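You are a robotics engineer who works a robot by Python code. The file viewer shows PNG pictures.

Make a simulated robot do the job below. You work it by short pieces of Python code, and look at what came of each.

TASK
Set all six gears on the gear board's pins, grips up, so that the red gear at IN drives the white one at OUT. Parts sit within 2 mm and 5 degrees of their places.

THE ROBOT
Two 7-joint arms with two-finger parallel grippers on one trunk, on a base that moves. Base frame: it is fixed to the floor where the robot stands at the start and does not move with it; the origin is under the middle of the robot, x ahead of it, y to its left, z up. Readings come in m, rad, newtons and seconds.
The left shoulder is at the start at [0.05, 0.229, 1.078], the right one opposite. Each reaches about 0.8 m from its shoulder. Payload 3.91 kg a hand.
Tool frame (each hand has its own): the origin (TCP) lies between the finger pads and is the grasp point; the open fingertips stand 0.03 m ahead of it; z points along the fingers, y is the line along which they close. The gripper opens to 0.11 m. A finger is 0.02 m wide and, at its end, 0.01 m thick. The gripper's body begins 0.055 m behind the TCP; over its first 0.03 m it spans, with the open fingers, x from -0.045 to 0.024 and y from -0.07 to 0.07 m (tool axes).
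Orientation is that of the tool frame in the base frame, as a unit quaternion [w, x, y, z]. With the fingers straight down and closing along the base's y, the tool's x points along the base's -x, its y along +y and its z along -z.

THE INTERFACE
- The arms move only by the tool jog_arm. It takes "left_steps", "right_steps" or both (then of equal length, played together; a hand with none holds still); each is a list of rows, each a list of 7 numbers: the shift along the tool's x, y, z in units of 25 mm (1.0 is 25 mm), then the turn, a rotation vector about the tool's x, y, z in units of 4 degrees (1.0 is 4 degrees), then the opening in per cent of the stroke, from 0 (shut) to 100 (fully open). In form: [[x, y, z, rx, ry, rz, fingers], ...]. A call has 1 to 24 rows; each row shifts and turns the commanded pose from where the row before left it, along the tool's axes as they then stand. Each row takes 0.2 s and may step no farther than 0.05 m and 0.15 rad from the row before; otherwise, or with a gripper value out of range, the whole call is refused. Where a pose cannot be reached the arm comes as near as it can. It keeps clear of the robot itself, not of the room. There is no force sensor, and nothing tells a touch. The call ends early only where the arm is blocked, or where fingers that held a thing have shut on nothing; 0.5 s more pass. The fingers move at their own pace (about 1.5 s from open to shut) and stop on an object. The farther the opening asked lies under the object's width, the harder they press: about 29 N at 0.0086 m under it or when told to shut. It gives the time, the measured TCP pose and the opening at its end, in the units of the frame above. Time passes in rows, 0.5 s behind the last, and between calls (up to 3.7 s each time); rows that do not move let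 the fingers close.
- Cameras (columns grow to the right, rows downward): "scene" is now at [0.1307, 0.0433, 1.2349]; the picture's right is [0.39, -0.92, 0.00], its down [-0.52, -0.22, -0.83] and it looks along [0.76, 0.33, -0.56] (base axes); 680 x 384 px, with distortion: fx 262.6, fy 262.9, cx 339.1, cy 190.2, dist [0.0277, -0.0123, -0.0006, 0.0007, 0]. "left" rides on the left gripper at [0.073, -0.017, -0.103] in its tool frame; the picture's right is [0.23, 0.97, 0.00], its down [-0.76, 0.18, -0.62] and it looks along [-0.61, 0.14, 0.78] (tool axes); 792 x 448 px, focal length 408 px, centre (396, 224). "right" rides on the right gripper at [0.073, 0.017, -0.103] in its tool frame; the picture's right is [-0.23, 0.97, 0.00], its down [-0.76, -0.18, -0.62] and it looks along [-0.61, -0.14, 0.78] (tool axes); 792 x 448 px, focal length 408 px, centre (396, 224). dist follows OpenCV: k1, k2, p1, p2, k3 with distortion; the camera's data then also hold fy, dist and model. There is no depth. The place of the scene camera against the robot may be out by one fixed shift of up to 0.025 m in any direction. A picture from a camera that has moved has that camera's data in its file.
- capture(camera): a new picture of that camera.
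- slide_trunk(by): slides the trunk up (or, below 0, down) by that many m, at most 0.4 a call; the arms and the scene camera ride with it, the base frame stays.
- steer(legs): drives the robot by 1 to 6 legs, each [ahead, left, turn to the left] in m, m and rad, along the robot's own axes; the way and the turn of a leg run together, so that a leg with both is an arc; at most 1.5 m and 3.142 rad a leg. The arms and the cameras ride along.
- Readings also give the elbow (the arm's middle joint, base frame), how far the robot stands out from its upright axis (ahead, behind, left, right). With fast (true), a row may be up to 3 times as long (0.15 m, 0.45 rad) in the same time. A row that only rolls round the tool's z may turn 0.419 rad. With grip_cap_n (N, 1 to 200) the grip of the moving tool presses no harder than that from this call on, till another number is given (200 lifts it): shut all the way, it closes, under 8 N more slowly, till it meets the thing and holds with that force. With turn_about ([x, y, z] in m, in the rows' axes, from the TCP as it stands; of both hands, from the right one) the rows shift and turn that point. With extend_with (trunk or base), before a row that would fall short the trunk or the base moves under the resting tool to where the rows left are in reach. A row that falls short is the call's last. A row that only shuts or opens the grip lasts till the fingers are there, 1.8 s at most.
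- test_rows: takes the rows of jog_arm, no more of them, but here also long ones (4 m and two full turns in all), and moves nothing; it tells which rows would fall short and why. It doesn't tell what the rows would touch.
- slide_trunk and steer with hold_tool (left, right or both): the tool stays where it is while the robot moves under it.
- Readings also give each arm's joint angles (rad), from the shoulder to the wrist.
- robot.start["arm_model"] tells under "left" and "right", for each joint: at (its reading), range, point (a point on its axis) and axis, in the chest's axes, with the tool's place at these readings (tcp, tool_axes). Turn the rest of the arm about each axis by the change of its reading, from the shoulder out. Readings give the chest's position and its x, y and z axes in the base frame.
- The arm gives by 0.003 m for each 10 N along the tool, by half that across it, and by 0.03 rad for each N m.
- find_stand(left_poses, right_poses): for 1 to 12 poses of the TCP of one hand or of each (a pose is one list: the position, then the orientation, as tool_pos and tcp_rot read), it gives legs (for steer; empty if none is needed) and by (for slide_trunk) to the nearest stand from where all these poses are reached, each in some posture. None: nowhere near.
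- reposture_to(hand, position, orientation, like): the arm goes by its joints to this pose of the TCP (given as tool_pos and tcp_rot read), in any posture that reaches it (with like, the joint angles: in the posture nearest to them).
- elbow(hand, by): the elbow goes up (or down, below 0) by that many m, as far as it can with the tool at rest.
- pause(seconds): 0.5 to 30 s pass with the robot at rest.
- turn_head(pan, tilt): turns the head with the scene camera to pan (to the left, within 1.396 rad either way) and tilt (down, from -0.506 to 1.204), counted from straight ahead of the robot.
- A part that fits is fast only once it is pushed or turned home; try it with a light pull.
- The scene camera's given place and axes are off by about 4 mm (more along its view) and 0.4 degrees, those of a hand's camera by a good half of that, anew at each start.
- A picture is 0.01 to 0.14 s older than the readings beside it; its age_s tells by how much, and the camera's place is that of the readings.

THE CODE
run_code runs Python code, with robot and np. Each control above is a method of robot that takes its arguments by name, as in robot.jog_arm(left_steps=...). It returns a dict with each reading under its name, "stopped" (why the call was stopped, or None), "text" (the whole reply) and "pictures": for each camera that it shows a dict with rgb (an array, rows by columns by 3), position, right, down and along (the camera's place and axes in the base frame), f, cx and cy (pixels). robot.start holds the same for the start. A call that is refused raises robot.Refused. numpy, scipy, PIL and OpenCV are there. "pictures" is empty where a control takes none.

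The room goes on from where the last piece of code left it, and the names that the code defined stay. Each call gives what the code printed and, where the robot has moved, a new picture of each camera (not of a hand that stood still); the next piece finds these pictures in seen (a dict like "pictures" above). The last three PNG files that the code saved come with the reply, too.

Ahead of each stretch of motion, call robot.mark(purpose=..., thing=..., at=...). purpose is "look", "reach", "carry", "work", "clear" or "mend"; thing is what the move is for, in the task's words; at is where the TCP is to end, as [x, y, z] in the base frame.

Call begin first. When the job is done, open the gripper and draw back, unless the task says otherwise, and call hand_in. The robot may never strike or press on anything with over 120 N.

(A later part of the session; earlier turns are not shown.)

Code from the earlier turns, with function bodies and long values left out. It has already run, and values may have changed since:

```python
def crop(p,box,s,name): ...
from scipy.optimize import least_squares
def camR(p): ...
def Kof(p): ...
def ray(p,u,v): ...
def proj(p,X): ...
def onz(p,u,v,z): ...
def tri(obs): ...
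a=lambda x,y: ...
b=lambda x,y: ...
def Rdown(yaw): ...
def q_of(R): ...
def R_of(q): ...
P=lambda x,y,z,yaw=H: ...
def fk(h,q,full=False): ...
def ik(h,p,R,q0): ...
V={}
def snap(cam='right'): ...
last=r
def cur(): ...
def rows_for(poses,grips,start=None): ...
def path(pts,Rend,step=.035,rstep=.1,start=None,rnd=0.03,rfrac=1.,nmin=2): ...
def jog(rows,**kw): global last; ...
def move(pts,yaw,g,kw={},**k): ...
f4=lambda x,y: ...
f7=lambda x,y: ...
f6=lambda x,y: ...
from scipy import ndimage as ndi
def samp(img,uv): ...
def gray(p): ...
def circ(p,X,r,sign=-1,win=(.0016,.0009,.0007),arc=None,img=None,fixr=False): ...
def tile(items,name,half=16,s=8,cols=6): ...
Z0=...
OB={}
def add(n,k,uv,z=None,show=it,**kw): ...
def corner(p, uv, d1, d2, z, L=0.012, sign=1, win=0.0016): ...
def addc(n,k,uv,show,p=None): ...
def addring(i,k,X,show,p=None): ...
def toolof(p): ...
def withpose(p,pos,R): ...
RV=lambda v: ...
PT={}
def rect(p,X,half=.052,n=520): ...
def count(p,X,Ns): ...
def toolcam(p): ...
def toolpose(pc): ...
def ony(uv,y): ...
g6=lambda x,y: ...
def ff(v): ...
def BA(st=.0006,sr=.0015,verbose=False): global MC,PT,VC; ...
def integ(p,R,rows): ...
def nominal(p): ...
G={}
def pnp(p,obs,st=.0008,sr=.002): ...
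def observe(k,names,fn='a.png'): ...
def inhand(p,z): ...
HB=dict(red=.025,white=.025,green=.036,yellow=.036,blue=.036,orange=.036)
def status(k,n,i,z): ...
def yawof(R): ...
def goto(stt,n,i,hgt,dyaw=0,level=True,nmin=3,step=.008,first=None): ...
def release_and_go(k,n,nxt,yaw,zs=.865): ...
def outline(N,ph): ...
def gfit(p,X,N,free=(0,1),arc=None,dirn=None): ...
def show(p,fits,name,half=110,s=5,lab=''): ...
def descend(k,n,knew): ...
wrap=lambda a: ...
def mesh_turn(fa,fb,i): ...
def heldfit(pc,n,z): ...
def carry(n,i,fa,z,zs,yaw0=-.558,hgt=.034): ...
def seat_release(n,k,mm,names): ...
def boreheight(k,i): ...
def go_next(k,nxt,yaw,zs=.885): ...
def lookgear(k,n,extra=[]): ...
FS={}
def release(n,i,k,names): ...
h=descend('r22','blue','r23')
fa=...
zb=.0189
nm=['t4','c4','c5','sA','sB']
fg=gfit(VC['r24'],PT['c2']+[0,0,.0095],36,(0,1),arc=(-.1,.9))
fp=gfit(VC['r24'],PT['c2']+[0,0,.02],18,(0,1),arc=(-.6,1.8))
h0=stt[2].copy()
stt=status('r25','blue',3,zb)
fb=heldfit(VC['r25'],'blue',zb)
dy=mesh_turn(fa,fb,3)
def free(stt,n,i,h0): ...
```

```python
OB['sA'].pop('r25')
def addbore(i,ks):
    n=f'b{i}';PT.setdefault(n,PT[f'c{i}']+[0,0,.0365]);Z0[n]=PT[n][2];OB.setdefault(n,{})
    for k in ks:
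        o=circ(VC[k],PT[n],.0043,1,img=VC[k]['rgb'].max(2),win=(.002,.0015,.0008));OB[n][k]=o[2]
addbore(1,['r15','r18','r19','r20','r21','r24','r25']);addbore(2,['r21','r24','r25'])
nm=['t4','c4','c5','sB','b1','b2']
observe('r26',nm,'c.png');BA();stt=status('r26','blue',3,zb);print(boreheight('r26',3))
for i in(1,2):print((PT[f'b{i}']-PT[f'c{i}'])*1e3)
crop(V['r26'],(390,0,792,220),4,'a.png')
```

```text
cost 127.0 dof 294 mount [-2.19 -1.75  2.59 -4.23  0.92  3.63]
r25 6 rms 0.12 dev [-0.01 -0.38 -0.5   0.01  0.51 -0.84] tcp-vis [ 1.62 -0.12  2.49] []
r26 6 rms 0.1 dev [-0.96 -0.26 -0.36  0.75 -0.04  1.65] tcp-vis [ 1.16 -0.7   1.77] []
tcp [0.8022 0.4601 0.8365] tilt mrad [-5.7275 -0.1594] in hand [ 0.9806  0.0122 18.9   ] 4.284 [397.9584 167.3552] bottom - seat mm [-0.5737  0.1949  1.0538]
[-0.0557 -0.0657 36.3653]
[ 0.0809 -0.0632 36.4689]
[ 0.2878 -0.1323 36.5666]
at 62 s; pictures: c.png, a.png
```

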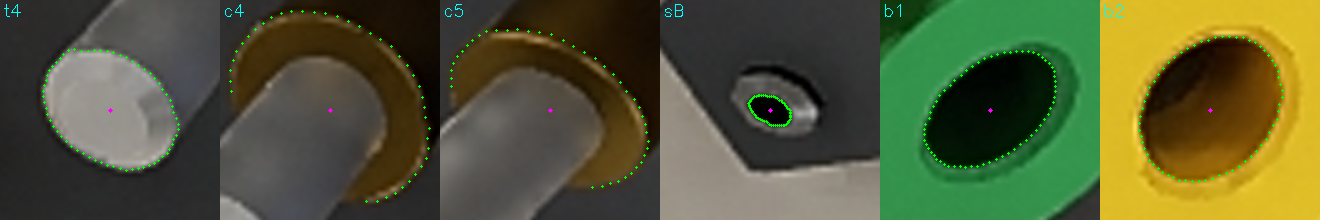

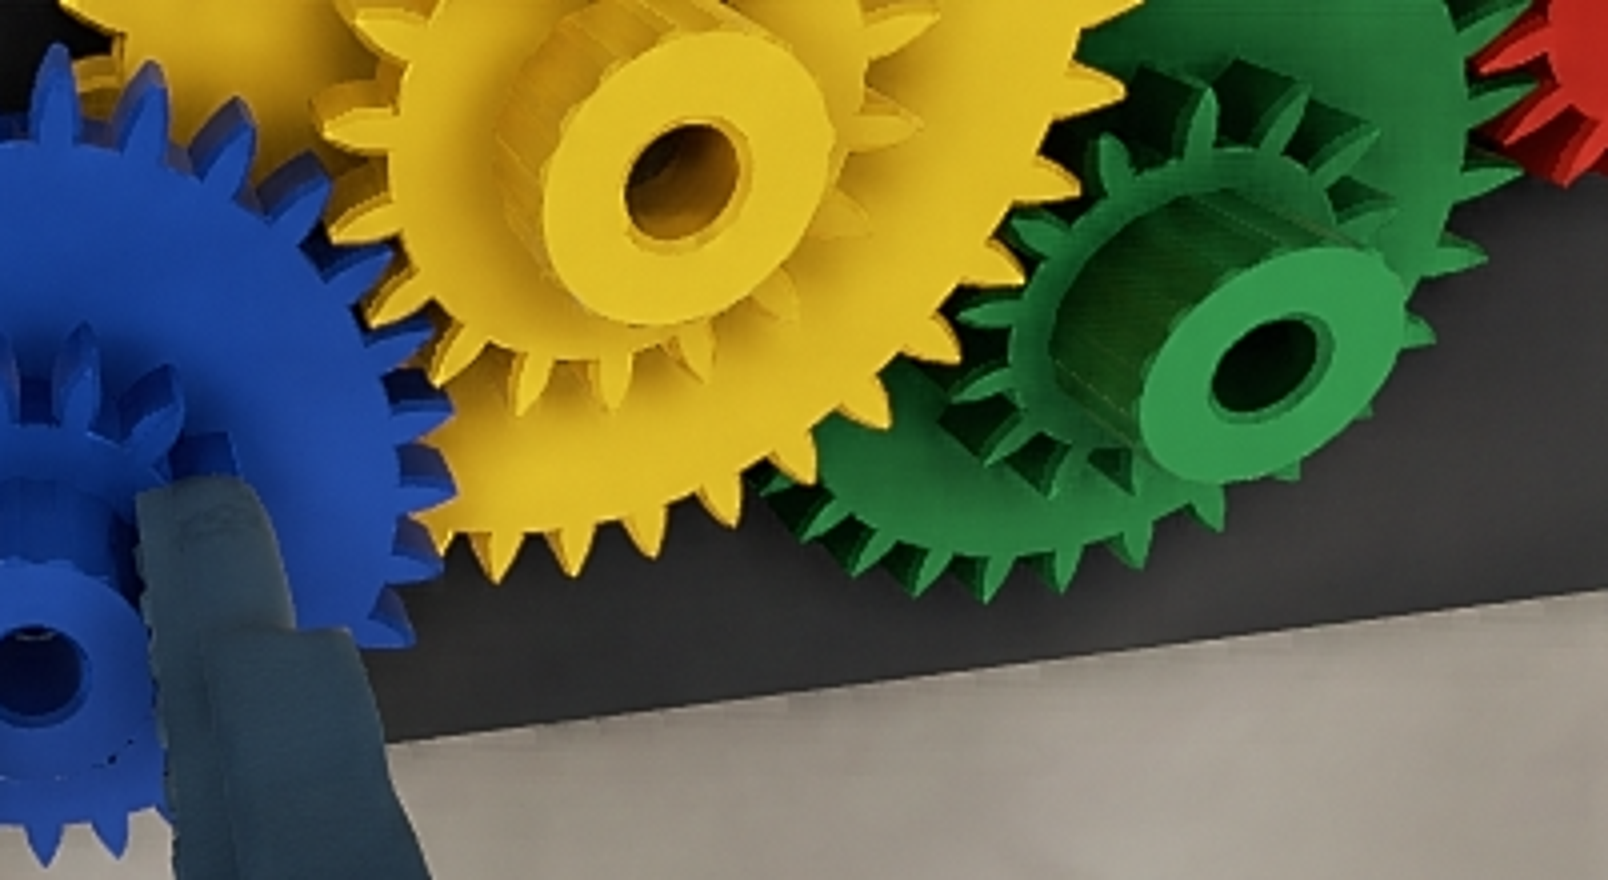

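```python
bh,fbl=release('blue',3,'r27',nm)
ps=path([[.8,.46,.885],[1.1287,.4923,.885],[1.1287,.4923,.80]],Rdown(-.5),step=.045);tx=robot.test_rows(right_steps=rows_for(ps,[40]*len(ps)))['text'];print(tx)
if bh[2]<37.6 and 'every row' in tx:
    OB['orange'].pop('r22');go_next('r27','orange',-.5,zs=.885);V['r28']=snap();FS['orange']=lookgear('r28','orange')
```

```text
t 62.4 stopped None [0.8036, 0.4592, 0.837] [-0.004, 0.239, 0.971, -0.002] gap 0.0417 [1.344, 1.492, -1.527, 2.238, -1.696, 1.443, -2.073] chest [0.5425, 0.8563, 1.0779]
cost 135.2 dof 306 mount [-2.2  -1.73  2.59 -4.18  0.81  3.68]
r26 6 rms 0.1 dev [-1.   -0.22 -0.31  0.68  0.03  1.61] tcp-vis [ 1.19 -0.75  1.71] []
r27 6 rms 0.11 dev [ 0.59 -0.72 -0.85  0.58 -0.5   0.49] tcp-vis [ 1.44 -0.95  1.58] []
bore [-0.1678 -0.1967 36.2806]
31 ph deg 8.18 X [0.8015 0.4602 0.7902] d [-0.16 -0.24  0.04] score 4.91 3.07
15 ph deg 6.64 X [0.802  0.4599 0.8001] d [ 0.38 -0.5  -0.49] score 3.48 2.28
every row is in reach
every row is in reach [1.1288 0.4923 0.8015]
t 65.3 stopped None [1.1303, 0.4915, 0.8405] [0.0, 0.243, 0.97, 0.001] gap 0.0444 [1.475, 0.367, -1.515, 0.63, -1.641, 1.51, -2.553] chest [0.5424, 0.8563, 1.0783]
cost 136.0 dof 306 mount [-2.2  -1.74  2.58 -4.14  0.87  3.55]
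r27 6 rms 0.11 dev [ 0.6  -0.72 -0.85  0.58 -0.48  0.5 ] tcp-vis [ 1.43 -0.96  1.58] []
r28 1 rms 0.01 dev [-0.26 -0.39  0.02 -0.07 -0.49 -0.12] tcp-vis [ 1.28 -0.31  0.12] []
[1.1288 0.4926 0.7836] [1.129  0.4918 0.8404]
[(36.4, 34.0, 4.7), (6.6, 35.0, -1.2), (5.3, 36.0, 1.7)]
[(29.7, 20.0, 7.8), (8.3, 19.0, 0.7), (5.4, 21.0, -3.1)]
34 ph deg 4.7 X [1.129  0.4924 0.7563] d [ 0.22 -0.13 -0.3 ] score 6.08 3.93
20 ph deg 7.75 X [1.1292 0.4923 0.7667] d [ 0.39 -0.3  -0.4 ] score 5.69 3.46
at 65 s; pictures: scene, right, b.png, c.png, a.png
```

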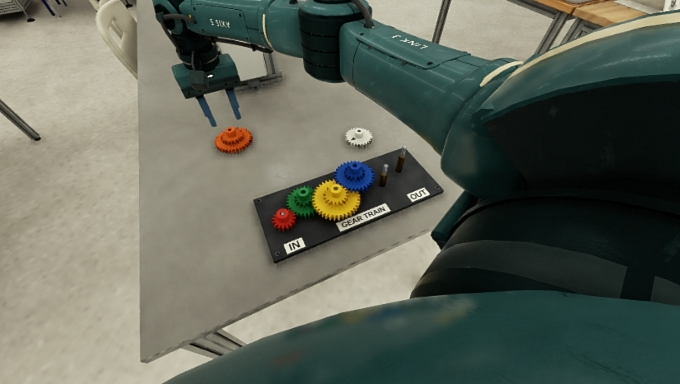

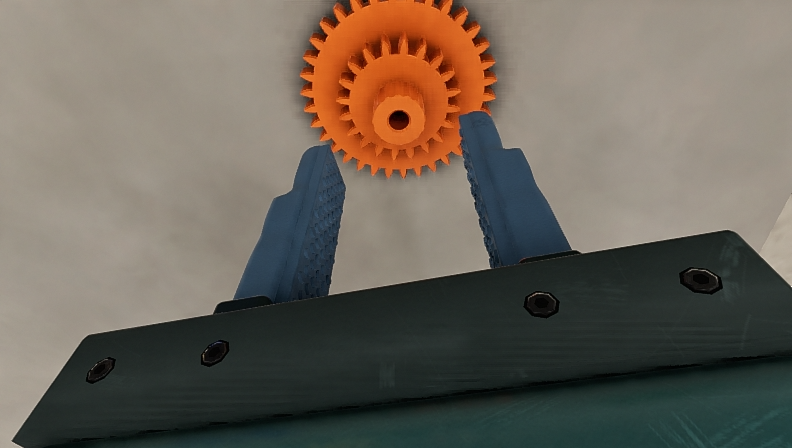

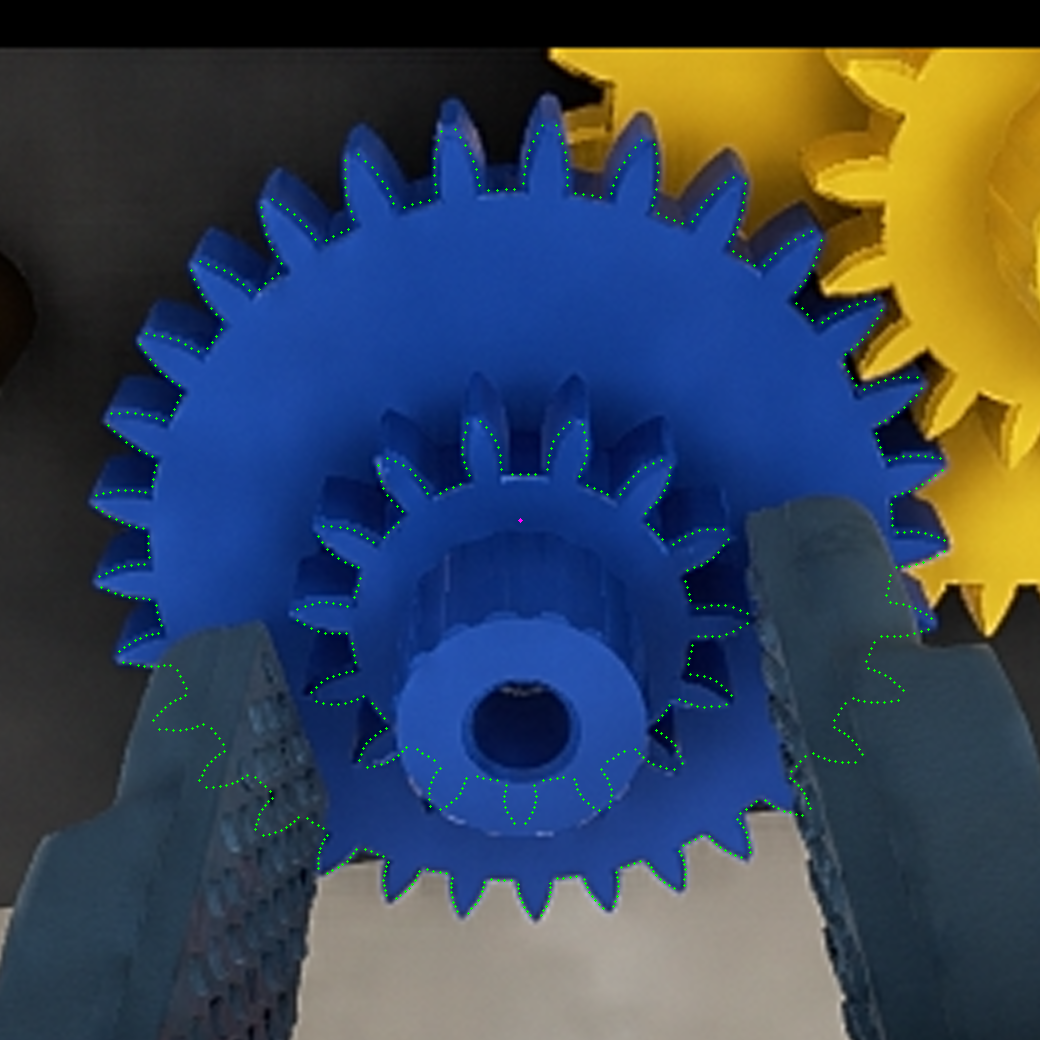

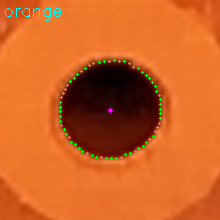

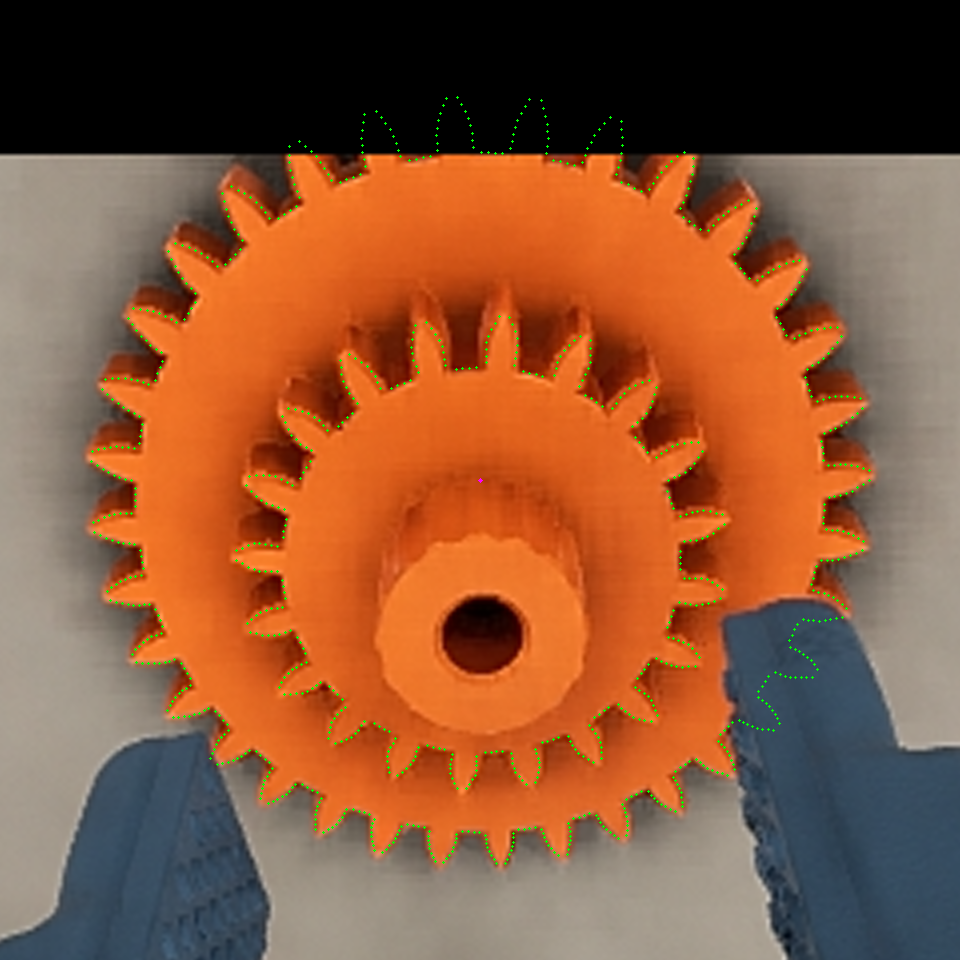

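```python
h=descend('r28','orange','r29')
if abs(h[0])<.003 and abs(h[1])<.003 and .015<h[2]<.021:
    jog([[0,0,0,0,0,0,0]]);G['orange0']=snap();zb=h[2];print(inhand(G['orange0'],zb))
    if .019<last['right_finger_gap']<.023:
        fa=dict(N=15,ph=np.radians(6.1));carry('orange',4,fa,zb,.92);V['r30']=snap()
```

```text
t 66.2 stopped None [1.1302, 0.4917, 0.8001] [0.001, 0.244, 0.97, 0.0] gap 0.0395 [1.41, 0.337, -1.524, 0.572, -1.649, 1.438, -2.58] chest [0.5422, 0.8565, 1.0784]
cost 138.9 dof 308 mount [-2.19 -1.74  2.58 -4.24  0.89  3.58]
r28 1 rms 0.01 dev [-0.06 -0.44  0.11 -0.3  -0.39 -0.09] tcp-vis [ 1.05 -0.26  0.01] []
r29 1 rms 0.01 dev [-0.78  0.   -0.37  0.6  -0.44 -0.06] tcp-vis [ 1.68 -0.74 -0.63] []
in tool [-0.4428  0.2405 17.1806] tilt [2.3397 0.6382]
t 67.3 stopped None [1.1288, 0.4923, 0.8014] [0.0, 0.244, 0.97, 0.001] gap 0.0215 [1.41, 0.337, -1.524, 0.574, -1.648, 1.44, -2.578] chest [0.5423, 0.8565, 1.0783]
(array([-0.0009, -0.0003,  0.0172]), np.float64(0.004269594240878038), array([398.4767, 174.8683]))
wheel in tool [-0.6649 -0.1463 43.7036] expected [-0.9023 -0.2569 43.6806]
yaw -0.5096417782057686
t 71.6 stopped None [0.7494, 0.4285, 0.879] [0.001, 0.252, 0.968, 0.003] gap 0.0214 [1.45, 1.754, -1.494, 2.339, -1.581, 1.522, -2.215] chest [0.543, 0.8568, 1.0779]
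at 72 s; pictures: scene, right, c.png
```

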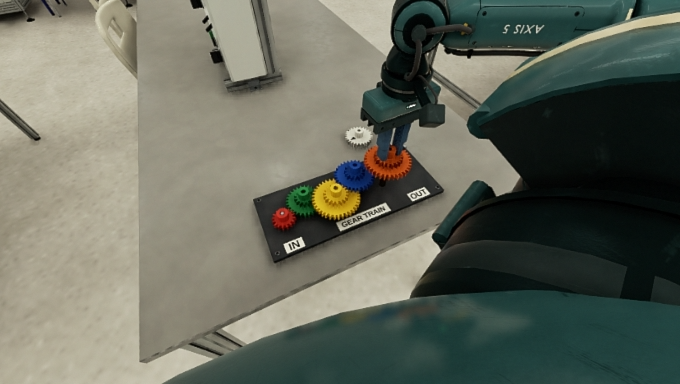

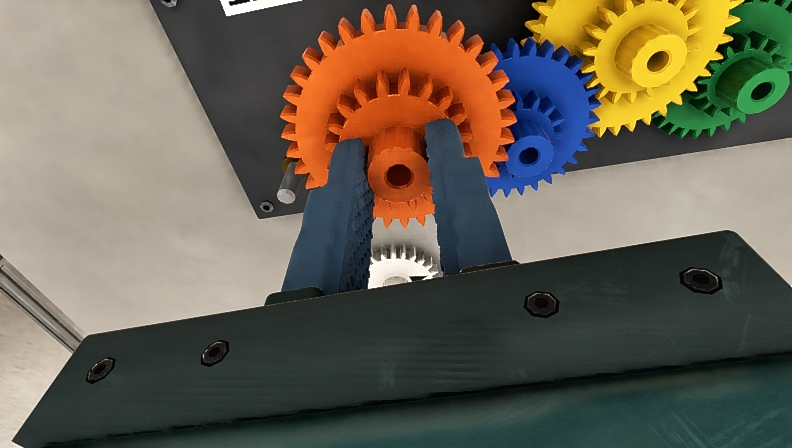

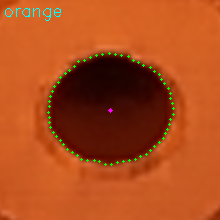

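```python
addbore(3,['r27']);zb=.0170
nm=['t5','sB','b1','b2','b3','Lou1']
observe('r30',nm,'c.png');BA();stt=status('r30','orange',4,zb)
fg=gfit(VC['r30'],PT['c3']+[0,0,.0095],31,(0,1),arc=(1.,1.5));fb=heldfit(VC['r30'],'orange',zb);fa['X']=PT['c3']+[0,0,.02]
fa.update(d=np.zeros(3),score=0,base=0)
show(VC['r30'],[fg,fa,fb],'a.png',half=165,s=3);print(np.degrees(mesh_turn(fa,fb,4)),(PT['b3']-PT['c3'])*1e3)
```

```text
cost 143.0 dof 319 mount [-2.19 -1.75  2.58 -4.22  0.97  3.61]
r29 1 rms 0.01 dev [-0.79  0.01 -0.38  0.61 -0.44 -0.06] tcp-vis [ 1.69 -0.74 -0.62] []
r30 6 rms 0.02 dev [ 0.37 -0.    0.95 -0.68  0.36 -0.98] tcp-vis [ 1.1  -0.7   1.26] []
tcp [0.7483 0.4292 0.8777] tilt mrad [2.6993 3.135 ] in hand [-0.7938 -0.2511 17.    ] 4.233 [398.4347 174.8809] bottom - seat mm [-1.7303  2.487  33.1211]
wheel in tool [-0.619  -0.1695 43.365 ] expected [-0.7938 -0.2511 43.5   ]
31 ph deg 8.26 X [0.8017 0.4602 0.7901] d [ 0.11 -0.24  0.  ] score 6.2 4.07
15 ph deg 6.1 X [0.8016 0.4604 0.8006] d [0. 0. 0.] score 0 0
34 ph deg 3.82 X [0.7489 0.4289 0.8344] d [-0.11  0.16  0.14] score 5.04 3.23
-0.08069527467302214 [-0.2651 -0.121  36.4853]
at 72 s; pictures: c.png, a.png
```

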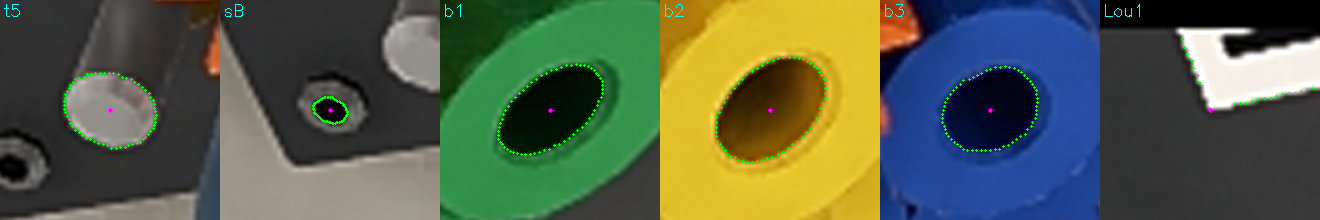

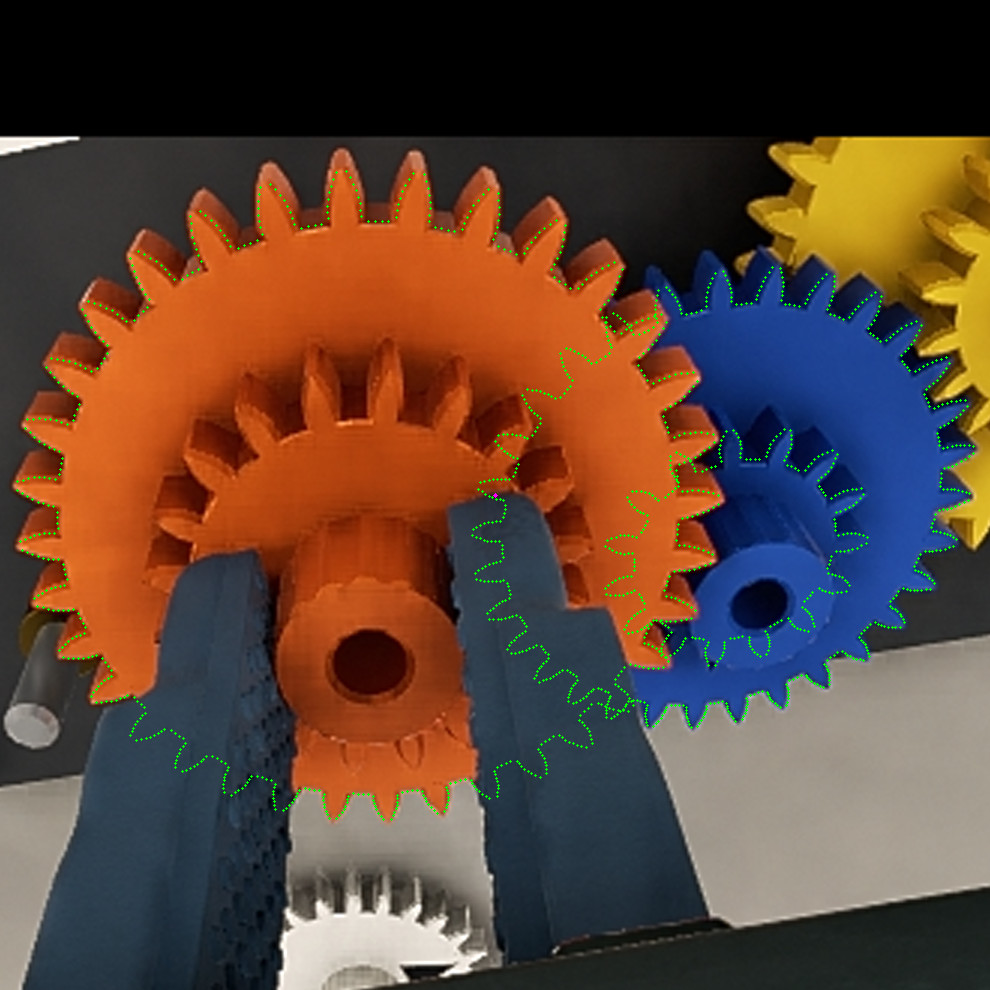

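```python
h0=stt[2].copy()
goto(stt,'orange',4,.020,level=False,first=.002,nmin=5)
nm=['t5','sB','b2','b3','Lou1']
V['r31']=snap();observe('r31',nm,'c.png');BA();stt=status('r31','orange',4,zb)
fb=heldfit(VC['r31'],'orange',zb);dy=mesh_turn(fa,fb,4);print(np.degrees(dy))
if free(stt,'orange',4,h0):
    goto(stt,'orange',4,0.,dyaw=dy if abs(dy)>.006 else 0,level=False,nmin=5)
    V['r32']=snap()
```

```text
t 73.0 stopped None [0.7529, 0.4254, 0.8702] [-0.003, 0.251, 0.968, 0.0] gap 0.0214 [1.428, 1.738, -1.511, 2.316, -1.604, 1.497, -2.22] chest [0.5419, 0.8563, 1.0778]
cost 146.4 dof 329 mount [-2.19 -1.77  2.58 -4.18  1.07  3.63]
r30 6 rms 0.02 dev [ 0.38 -0.    0.87 -0.76  0.3  -0.99] tcp-vis [ 1.09 -0.68  1.33] []
r31 5 rms 0.02 dev [-0.05  0.13  0.97  0.23  0.26  0.08] tcp-vis [ 1.6  -0.98  2.43] []
tcp [0.7513 0.4264 0.8678] tilt mrad [-5.0919  2.473 ] in hand [-0.7925 -0.2374 17.    ] 4.236 [398.4806 174.8679] bottom - seat mm [ 0.8601 -0.3361 23.1968]
wheel in tool [-0.5965 -0.268  43.5194] expected [-0.7925 -0.2374 43.5   ]
-0.30134343480387543
at 73 s; pictures: scene, right, c.png
```

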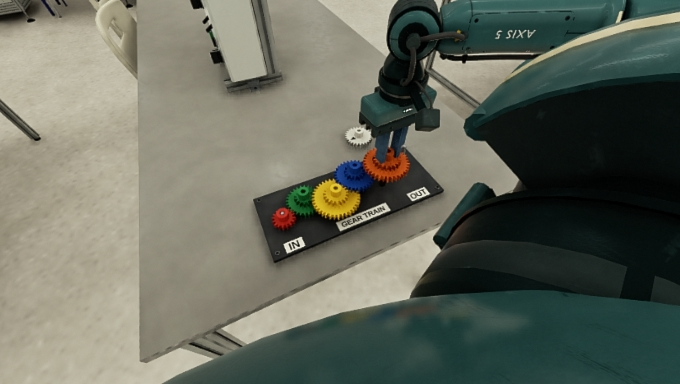

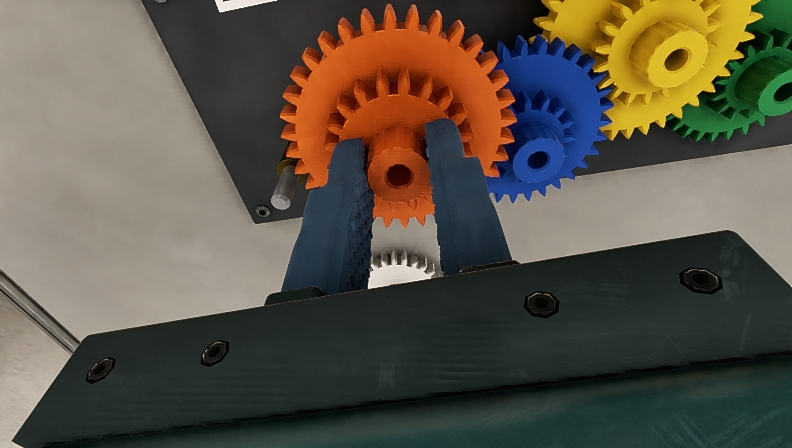

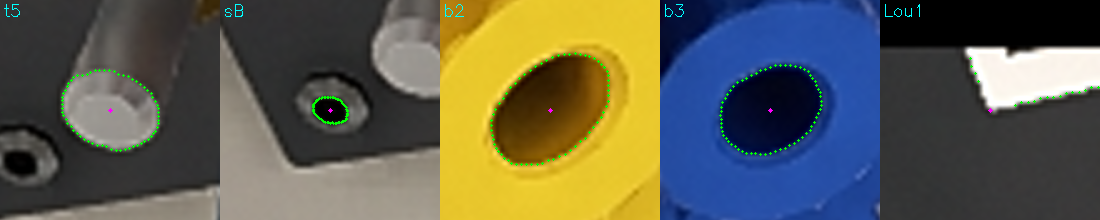

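```python
goto(stt,'orange',4,.017,dyaw=dy,level=False,first=.001,nmin=3)
V['r32']=snap();observe('r32',nm,'c.png');BA();stt=status('r32','orange',4,zb)
fb=heldfit(VC['r32'],'orange',zb);dy=mesh_turn(fa,fb,4);print(np.degrees(dy))
if free(stt,'orange',4,h0):
    goto(stt,'orange',4,0.,dyaw=dy if abs(dy)>.006 else 0,level=False,nmin=4)
    V['r33']=snap();observe('r33',nm,'c.png');BA();stt=status('r33','orange',4,zb);print(boreheight('r33',4));crop(V['r33'],(390,0,792,240),4,'a.png')
```

```text
t 74.0 stopped None [0.7518, 0.4247, 0.8601] [-0.004, 0.255, 0.967, 0.001] gap 0.0214 [1.41, 1.737, -1.529, 2.316, -1.625, 1.471, -2.208] chest [0.5427, 0.8557, 1.0769]
cost 149.8 dof 339 mount [-2.2  -1.77  2.57 -4.1   1.1   3.6 ]
r31 5 rms 0.02 dev [-0.06  0.1   0.97  0.09  0.38  0.04] tcp-vis [ 1.58 -0.95  2.43] []
r32 5 rms 0.04 dev [-0.34  0.38 -0.07  1.56 -0.62  0.93] tcp-vis [ 0.82 -1.74  1.21] []
tcp [0.751  0.4264 0.8589] tilt mrad [-6.2905  4.0351] in hand [-0.8143 -0.2606 17.    ] 4.228 [398.4257 174.9336] bottom - seat mm [ 0.4527 -0.2046 14.3132]
wheel in tool [-0.6197 -0.2402 43.5248] expected [-0.8143 -0.2606 43.5   ]
0.1404551614577814
t 75.1 stopped None [0.7519, 0.426, 0.845] [-0.001, 0.255, 0.967, 0.001] gap 0.0214 [1.379, 1.735, -1.559, 2.313, -1.663, 1.419, -2.206] chest [0.5428, 0.8559, 1.077]
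cost 158.4 dof 349 mount [-2.19 -1.77  2.57 -4.11  1.12  3.42]
r32 5 rms 0.03 dev [-0.28  0.35 -0.01  1.68 -0.65  1.01] tcp-vis [ 0.78 -1.71  1.17] []
r33 5 rms 0.06 dev [-0.97  0.57 -0.75 -0.02 -0.2  -1.61] tcp-vis [ 1.08 -0.44  0.31] []
tcp [0.7508 0.4264 0.8447] tilt mrad [-2.511   4.2962] in hand [-0.7939 -0.1625 17.    ] 4.299 [398.6867 174.8275] bottom - seat mm [ 0.4862 -0.0661  0.0861]
[ 0.2145  0.2421 38.1002]
at 75 s; pictures: scene, right, c.png, a.png
```

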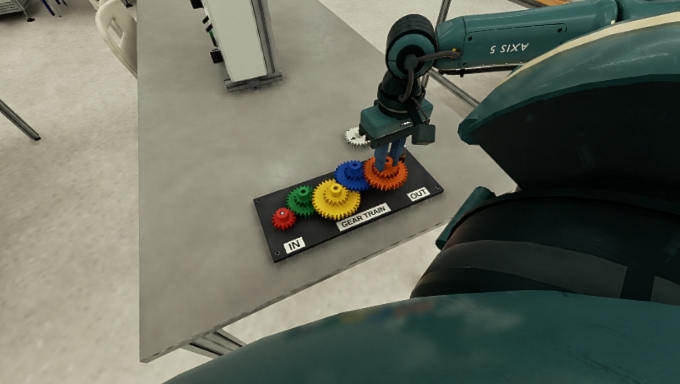

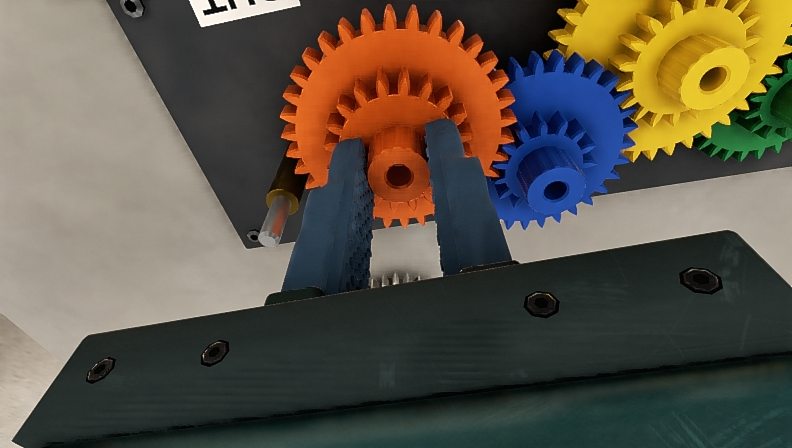

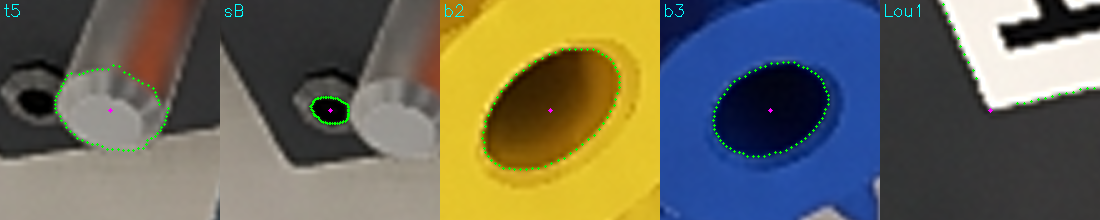

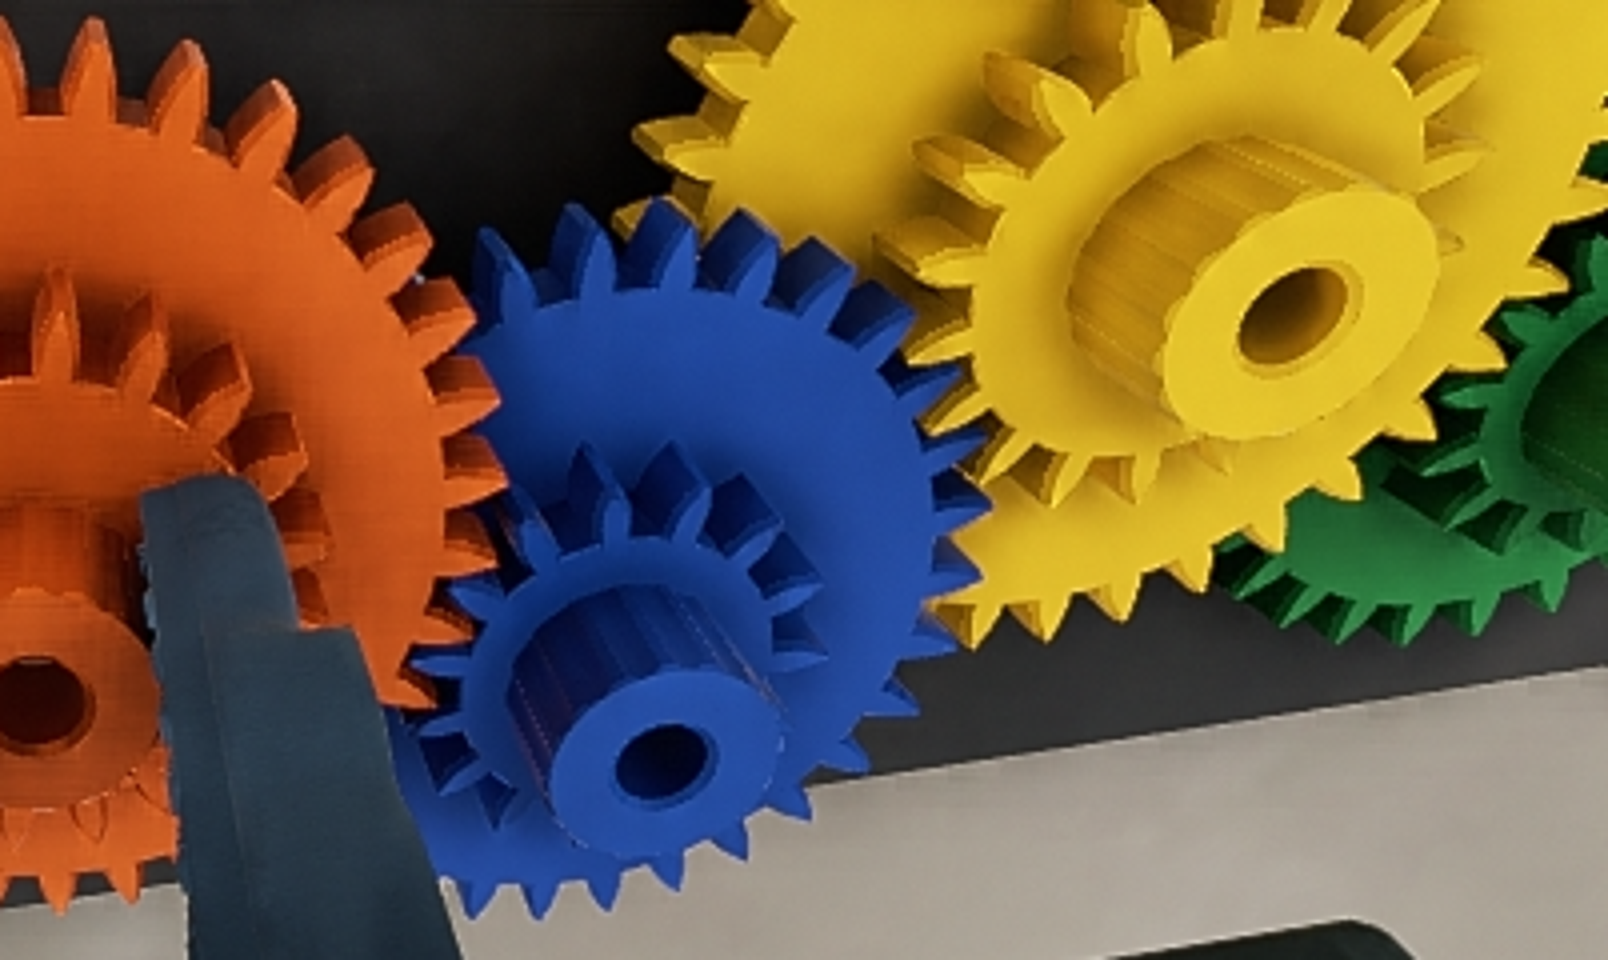

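```python
bh,fo=release('orange',4,'r34',['sC','b2','b3','Lou1','t5'])
if bh[2]<38.2:
    go_next('r34','white',-.75,zs=.895);V['r35']=snap();FS['white']=lookgear('r35','white')
```

```text
t 75.9 stopped None [0.7521, 0.4262, 0.845] [0.0, 0.255, 0.967, 0.001] gap 0.0411 [1.379, 1.735, -1.557, 2.314, -1.663, 1.419, -2.204] chest [0.5427, 0.856, 1.077]
cost 168.4 dof 359 mount [-2.21 -1.76  2.56 -4.    1.05  3.24]
r33 5 rms 0.06 dev [-0.96  0.58 -0.71 -0.22 -0.2  -1.41] tcp-vis [ 1.06 -0.44  0.25] []
r34 5 rms 0.07 dev [-0.63  0.52 -0.61  1.78 -0.56 -2.09] tcp-vis [ 0.87 -0.45  0.31] []
bore [ 0.1543  0.1716 36.938 ]
34 ph deg 3.68 X [0.7512 0.4262 0.8014] d [0.32 0.06 0.27] score 5.41 3.26
20 ph deg 6.6 X [0.7517 0.4254 0.811 ] d [ 0.82 -0.77 -0.61] score 4.01 2.59
every row is in reach [0.8724 0.3158 0.7906]
t 78.2 stopped None [0.8733, 0.3148, 0.825] [-0.001, 0.368, 0.93, -0.001] gap 0.0443 [1.398, 1.389, -1.574, 1.63, -1.614, 1.403, -2.311] chest [0.5442, 0.8565, 1.0801]
cost 168.4 dof 361 mount [-2.21 -1.76  2.56 -4.01  1.05  3.24]
r34 5 rms 0.07 dev [-0.63  0.52 -0.61  1.78 -0.56 -2.09] tcp-vis [ 0.87 -0.45  0.31] []
r35 1 rms 0.0 dev [-0.02 -0.02  0.   -0.01 -0.03 -0.01] tcp-vis [ 0.15 -0.63  1.09] []
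[0.8724 0.3158 0.7726] [0.8731 0.3154 0.8239]
[(41.2, 26.0, 3.2), (9.5, 27.0, -4.9), (7.7, 28.0, -1.6)]
26 ph deg 3.11 X [0.8724 0.3158 0.7567] d [-0.04  0.03  0.14] score 8.49 4.63
at 78 s; pictures: scene, right, b.png, c.png, a.png
```

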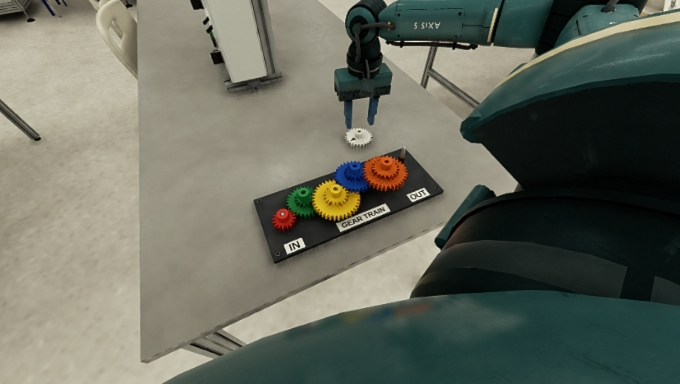

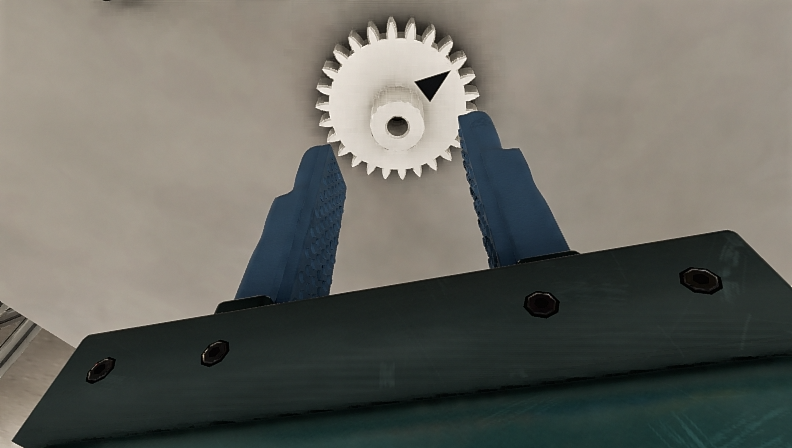

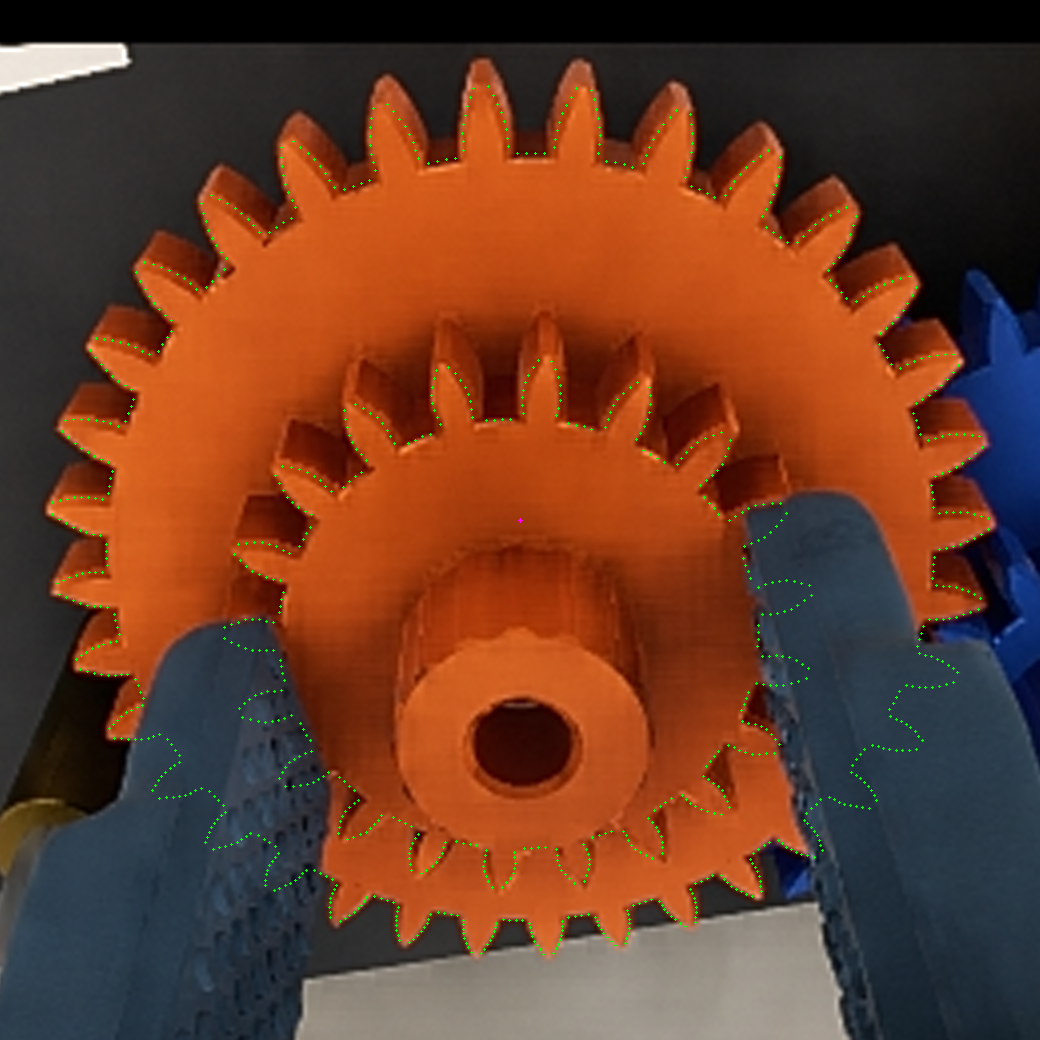

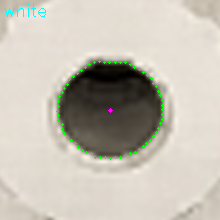

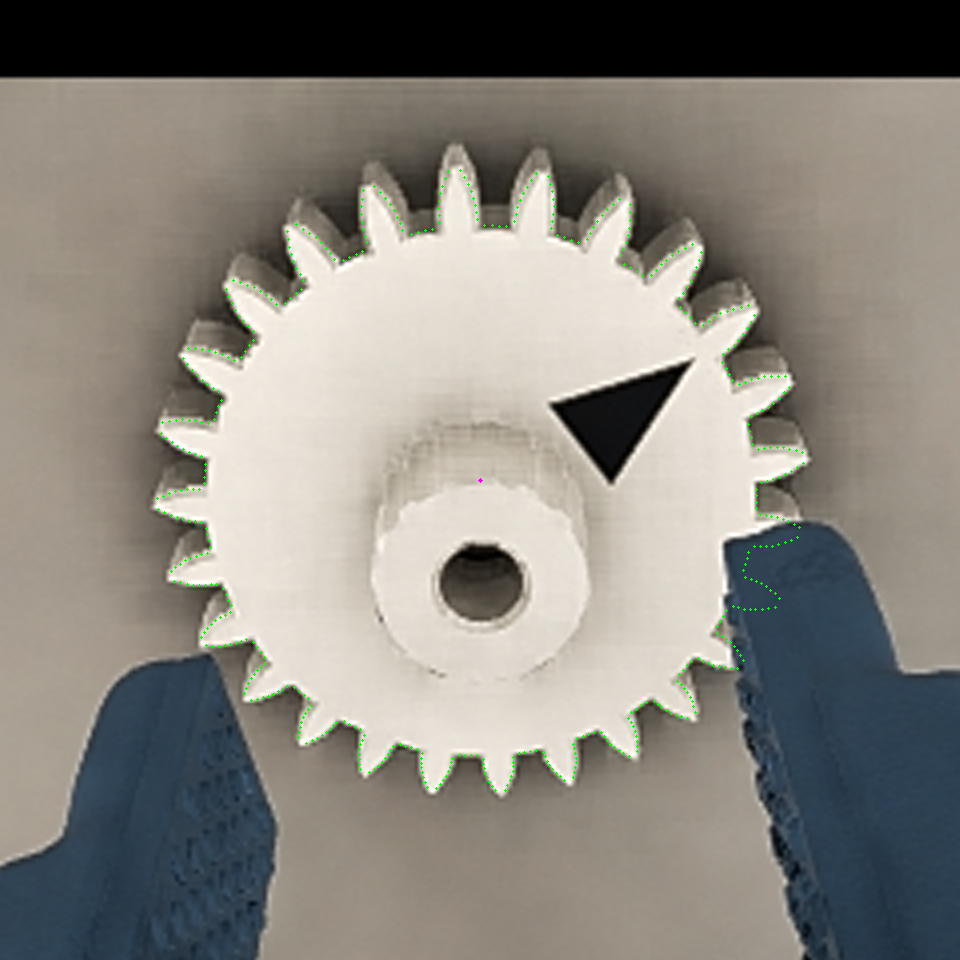

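```python
h=descend('r35','white','r36')
if abs(h[0])<.003 and abs(h[1])<.003 and .015<h[2]<.021:
    jog([[0,0,0,0,0,0,0]]);G['white0']=snap();zb=h[2];print(inhand(G['white0'],zb))
    if .019<last['right_finger_gap']<.023:
        fa=dict(N=20,ph=np.radians(6.68));carry('white',5,fa,zb,.915,yaw0=-.6);V['r37']=snap()
```

```text
t 79.2 stopped None [0.8714, 0.3147, 0.7938] [-0.001, 0.368, 0.93, -0.001] gap 0.0392 [1.335, 1.37, -1.599, 1.602, -1.628, 1.316, -2.314] chest [0.5442, 0.8565, 1.0801]
cost 172.7 dof 363 mount [-2.22 -1.76  2.56 -3.95  1.04  3.3 ]
r35 1 rms 0.0 dev [-0.03  0.16 -0.07  0.17  0.06  0.01] tcp-vis [ 0.17 -0.83  1.18] []
r36 1 rms 0.02 dev [ 0.29 -0.89  0.54 -0.93 -0.22 -0.02] tcp-vis [-0.71 -1.16  1.07] []
in tool [-0.0398  0.4073 20.0879] tilt [-2.9457 -3.4165]
t 80.6 stopped None [0.8721, 0.3146, 0.7931] [-0.001, 0.368, 0.93, -0.001] gap 0.0201 [1.337, 1.372, -1.597, 1.604, -1.628, 1.319, -2.314] chest [0.5442, 0.8566, 1.0801]
(array([ 0.0004, -0.0001,  0.0201]), np.float64(0.004228426766097581), array([397.9894, 166.9605]))
wheel in tool [ 0.8111 -0.1972 35.389 ] expected [ 0.4326 -0.0897 35.5879]
yaw -0.5428473657998998
t 83.2 stopped None [0.7384, 0.3694, 0.8786] [0.001, 0.266, 0.964, 0.0] gap 0.02 [1.532, 1.843, -1.576, 2.199, -1.587, 1.527, -2.416] chest [0.5424, 0.8563, 1.0773]
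at 83 s; pictures: scene, right, c.png
```

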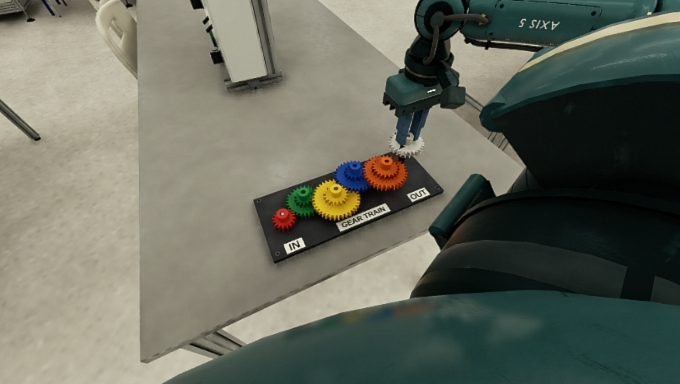

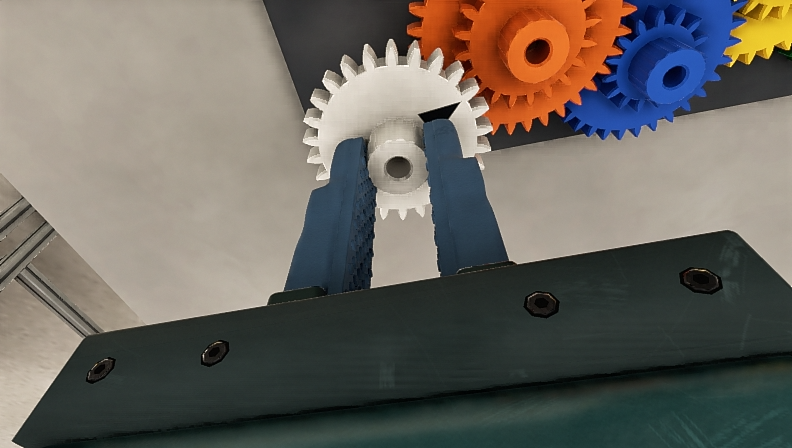

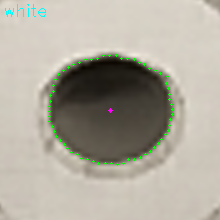

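```python
o=circ(VC['r34'],PT['c4']+[0,0,.0365],.0043,1,img=VC['r34']['rgb'].max(2));B4=o[0];print('b4',(B4-PT['c4'])*1e3,o[1])
dv=PT['sA']-PT['sB'];dv[2]=0;dv/=np.linalg.norm(dv);du=np.array([dv[1],-dv[0],0]);E0=np.r_[PT['sB'][:2],PT['Lou1'][2]-.001]
def edge(pc,nrm,al,ts):
    s=np.linspace(.007,.016,91);Q=E0+np.array(ts)[:,None,None]*al+s[None,:,None]*nrm
    I=samp(ndi.gaussian_filter(gray(pc),.7),proj(pc,Q.reshape(-1,3)).reshape(len(ts),91,2));k=ndi.gaussian_filter1d(I,3,axis=1,order=1,mode='nearest').argmax(1)
    return s[k],proj(pc,Q[np.arange(len(ts)),k])
EG=[(du,dv,np.r_[.09,.10,.11,.2,.22,.24]),(-dv,-du,np.linspace(.04,.08,6))]
ED=[]
for e in EG:
    m=np.array([edge(VC[k],*e)[0] for k in ['r3','r24','r26','r30']]);print(m*1e3);ED.append(np.median(m))
def locate(k):
    p0=nominal(V[k]);R0=camR(p0);X=np.array([PT['b3'],B4]);mk=lambda v:withpose(p0,p0['position']+v[:3],R0@RV(v[3:]))
    os_=[circ(p0,x,.0043,1,img=p0['rgb'].max(2),win=(.003,.0015,.0008)) for x in X];uv=np.array([o[2] for o in os_]);eu=[edge(p0,*e)[1] for e in EG]
    def f(v):
        q=mk(v);return np.r_[(proj(q,X)-uv).ravel()/.3,v[:3]/.0006,v[3:]/.0012,(toolpose(q)[0]-V[k]['tcp']+[.001,-.0007,.0012])/.0007,np.concatenate([[((onz(q,*u,E0[2])-E0)@e[0]-d)/.0005 for u in us] for us,e,d in zip(eu,EG,ED)])]
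    s=least_squares(f,np.zeros(6),loss='soft_l1',x_scale=1e-3);VC[k]=mk(s.x);print('dev',s.x*1e3,'res',s.fun.round(1))
zb=.0199
locate('r37');stt=status('r37','white',5,zb)
fg=gfit(VC['r37'],PT['c4']+[0,0,.02],20,(0,1),arc=(-.5,2.));fb=heldfit(VC['r37'],'white',zb)
show(VC['r37'],[fg,fb],'a.png',half=165,s=3);print(np.degrees(mesh_turn(fa,fb,5)))
```

```text
b4 [ 0.353  -0.0191 36.5   ] 0.0042405676501350515
[[10.4 10.4 10.6  9.9 10.3 10.6]
 [10.4 12.7 10.2 14.3 10.5 10.5]
 [10.2 10.1 13.6 10.3 10.3 10.3]
 [14.2 12.6  9.9 10.4 10.4 10.4]]
[[10.5 10.5 10.5 10.4 10.5 10.5]
 [10.3 10.2 10.3 10.3 10.3 10.3]
 [10.3 10.3 10.3 10.3 10.4 10.3]
 [10.4 10.4 10.5 10.4 10.5 10.4]]
dev [ 0.501  -0.6492 -0.9838 -0.1718  0.7226  0.0967] res [ 0.  -0.9 -0.5  1.   0.8 -1.1 -1.6 -0.1  0.6  0.1  1.5  0.5 -0.2 -4.   0.3  0.3 -0.1 -0.1 -0.1  0.4  0.4  0.2  0.4  0.4  0.6]
tcp [0.7384 0.3705 0.8772] tilt mrad [2.5685 0.3582] in hand [ 0.5616 -0.1113 19.9   ] 4.236 [397.8461 166.9395] bottom - seat mm [-0.7909  0.6946 29.7725]
wheel in tool [ 0.8445 -0.199  35.3492] expected [ 0.5616 -0.1113 35.4   ]
20 ph deg 7.13 X [0.7516 0.4264 0.8116] d [0.75 0.18 0.  ] score 4.92 2.98
26 ph deg 1.34 X [0.7377 0.3707 0.8419] d [-0.29  0.07  0.05] score 5.65 3.23
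-0.19073035014078768
at 83 s; pictures: a.png
```

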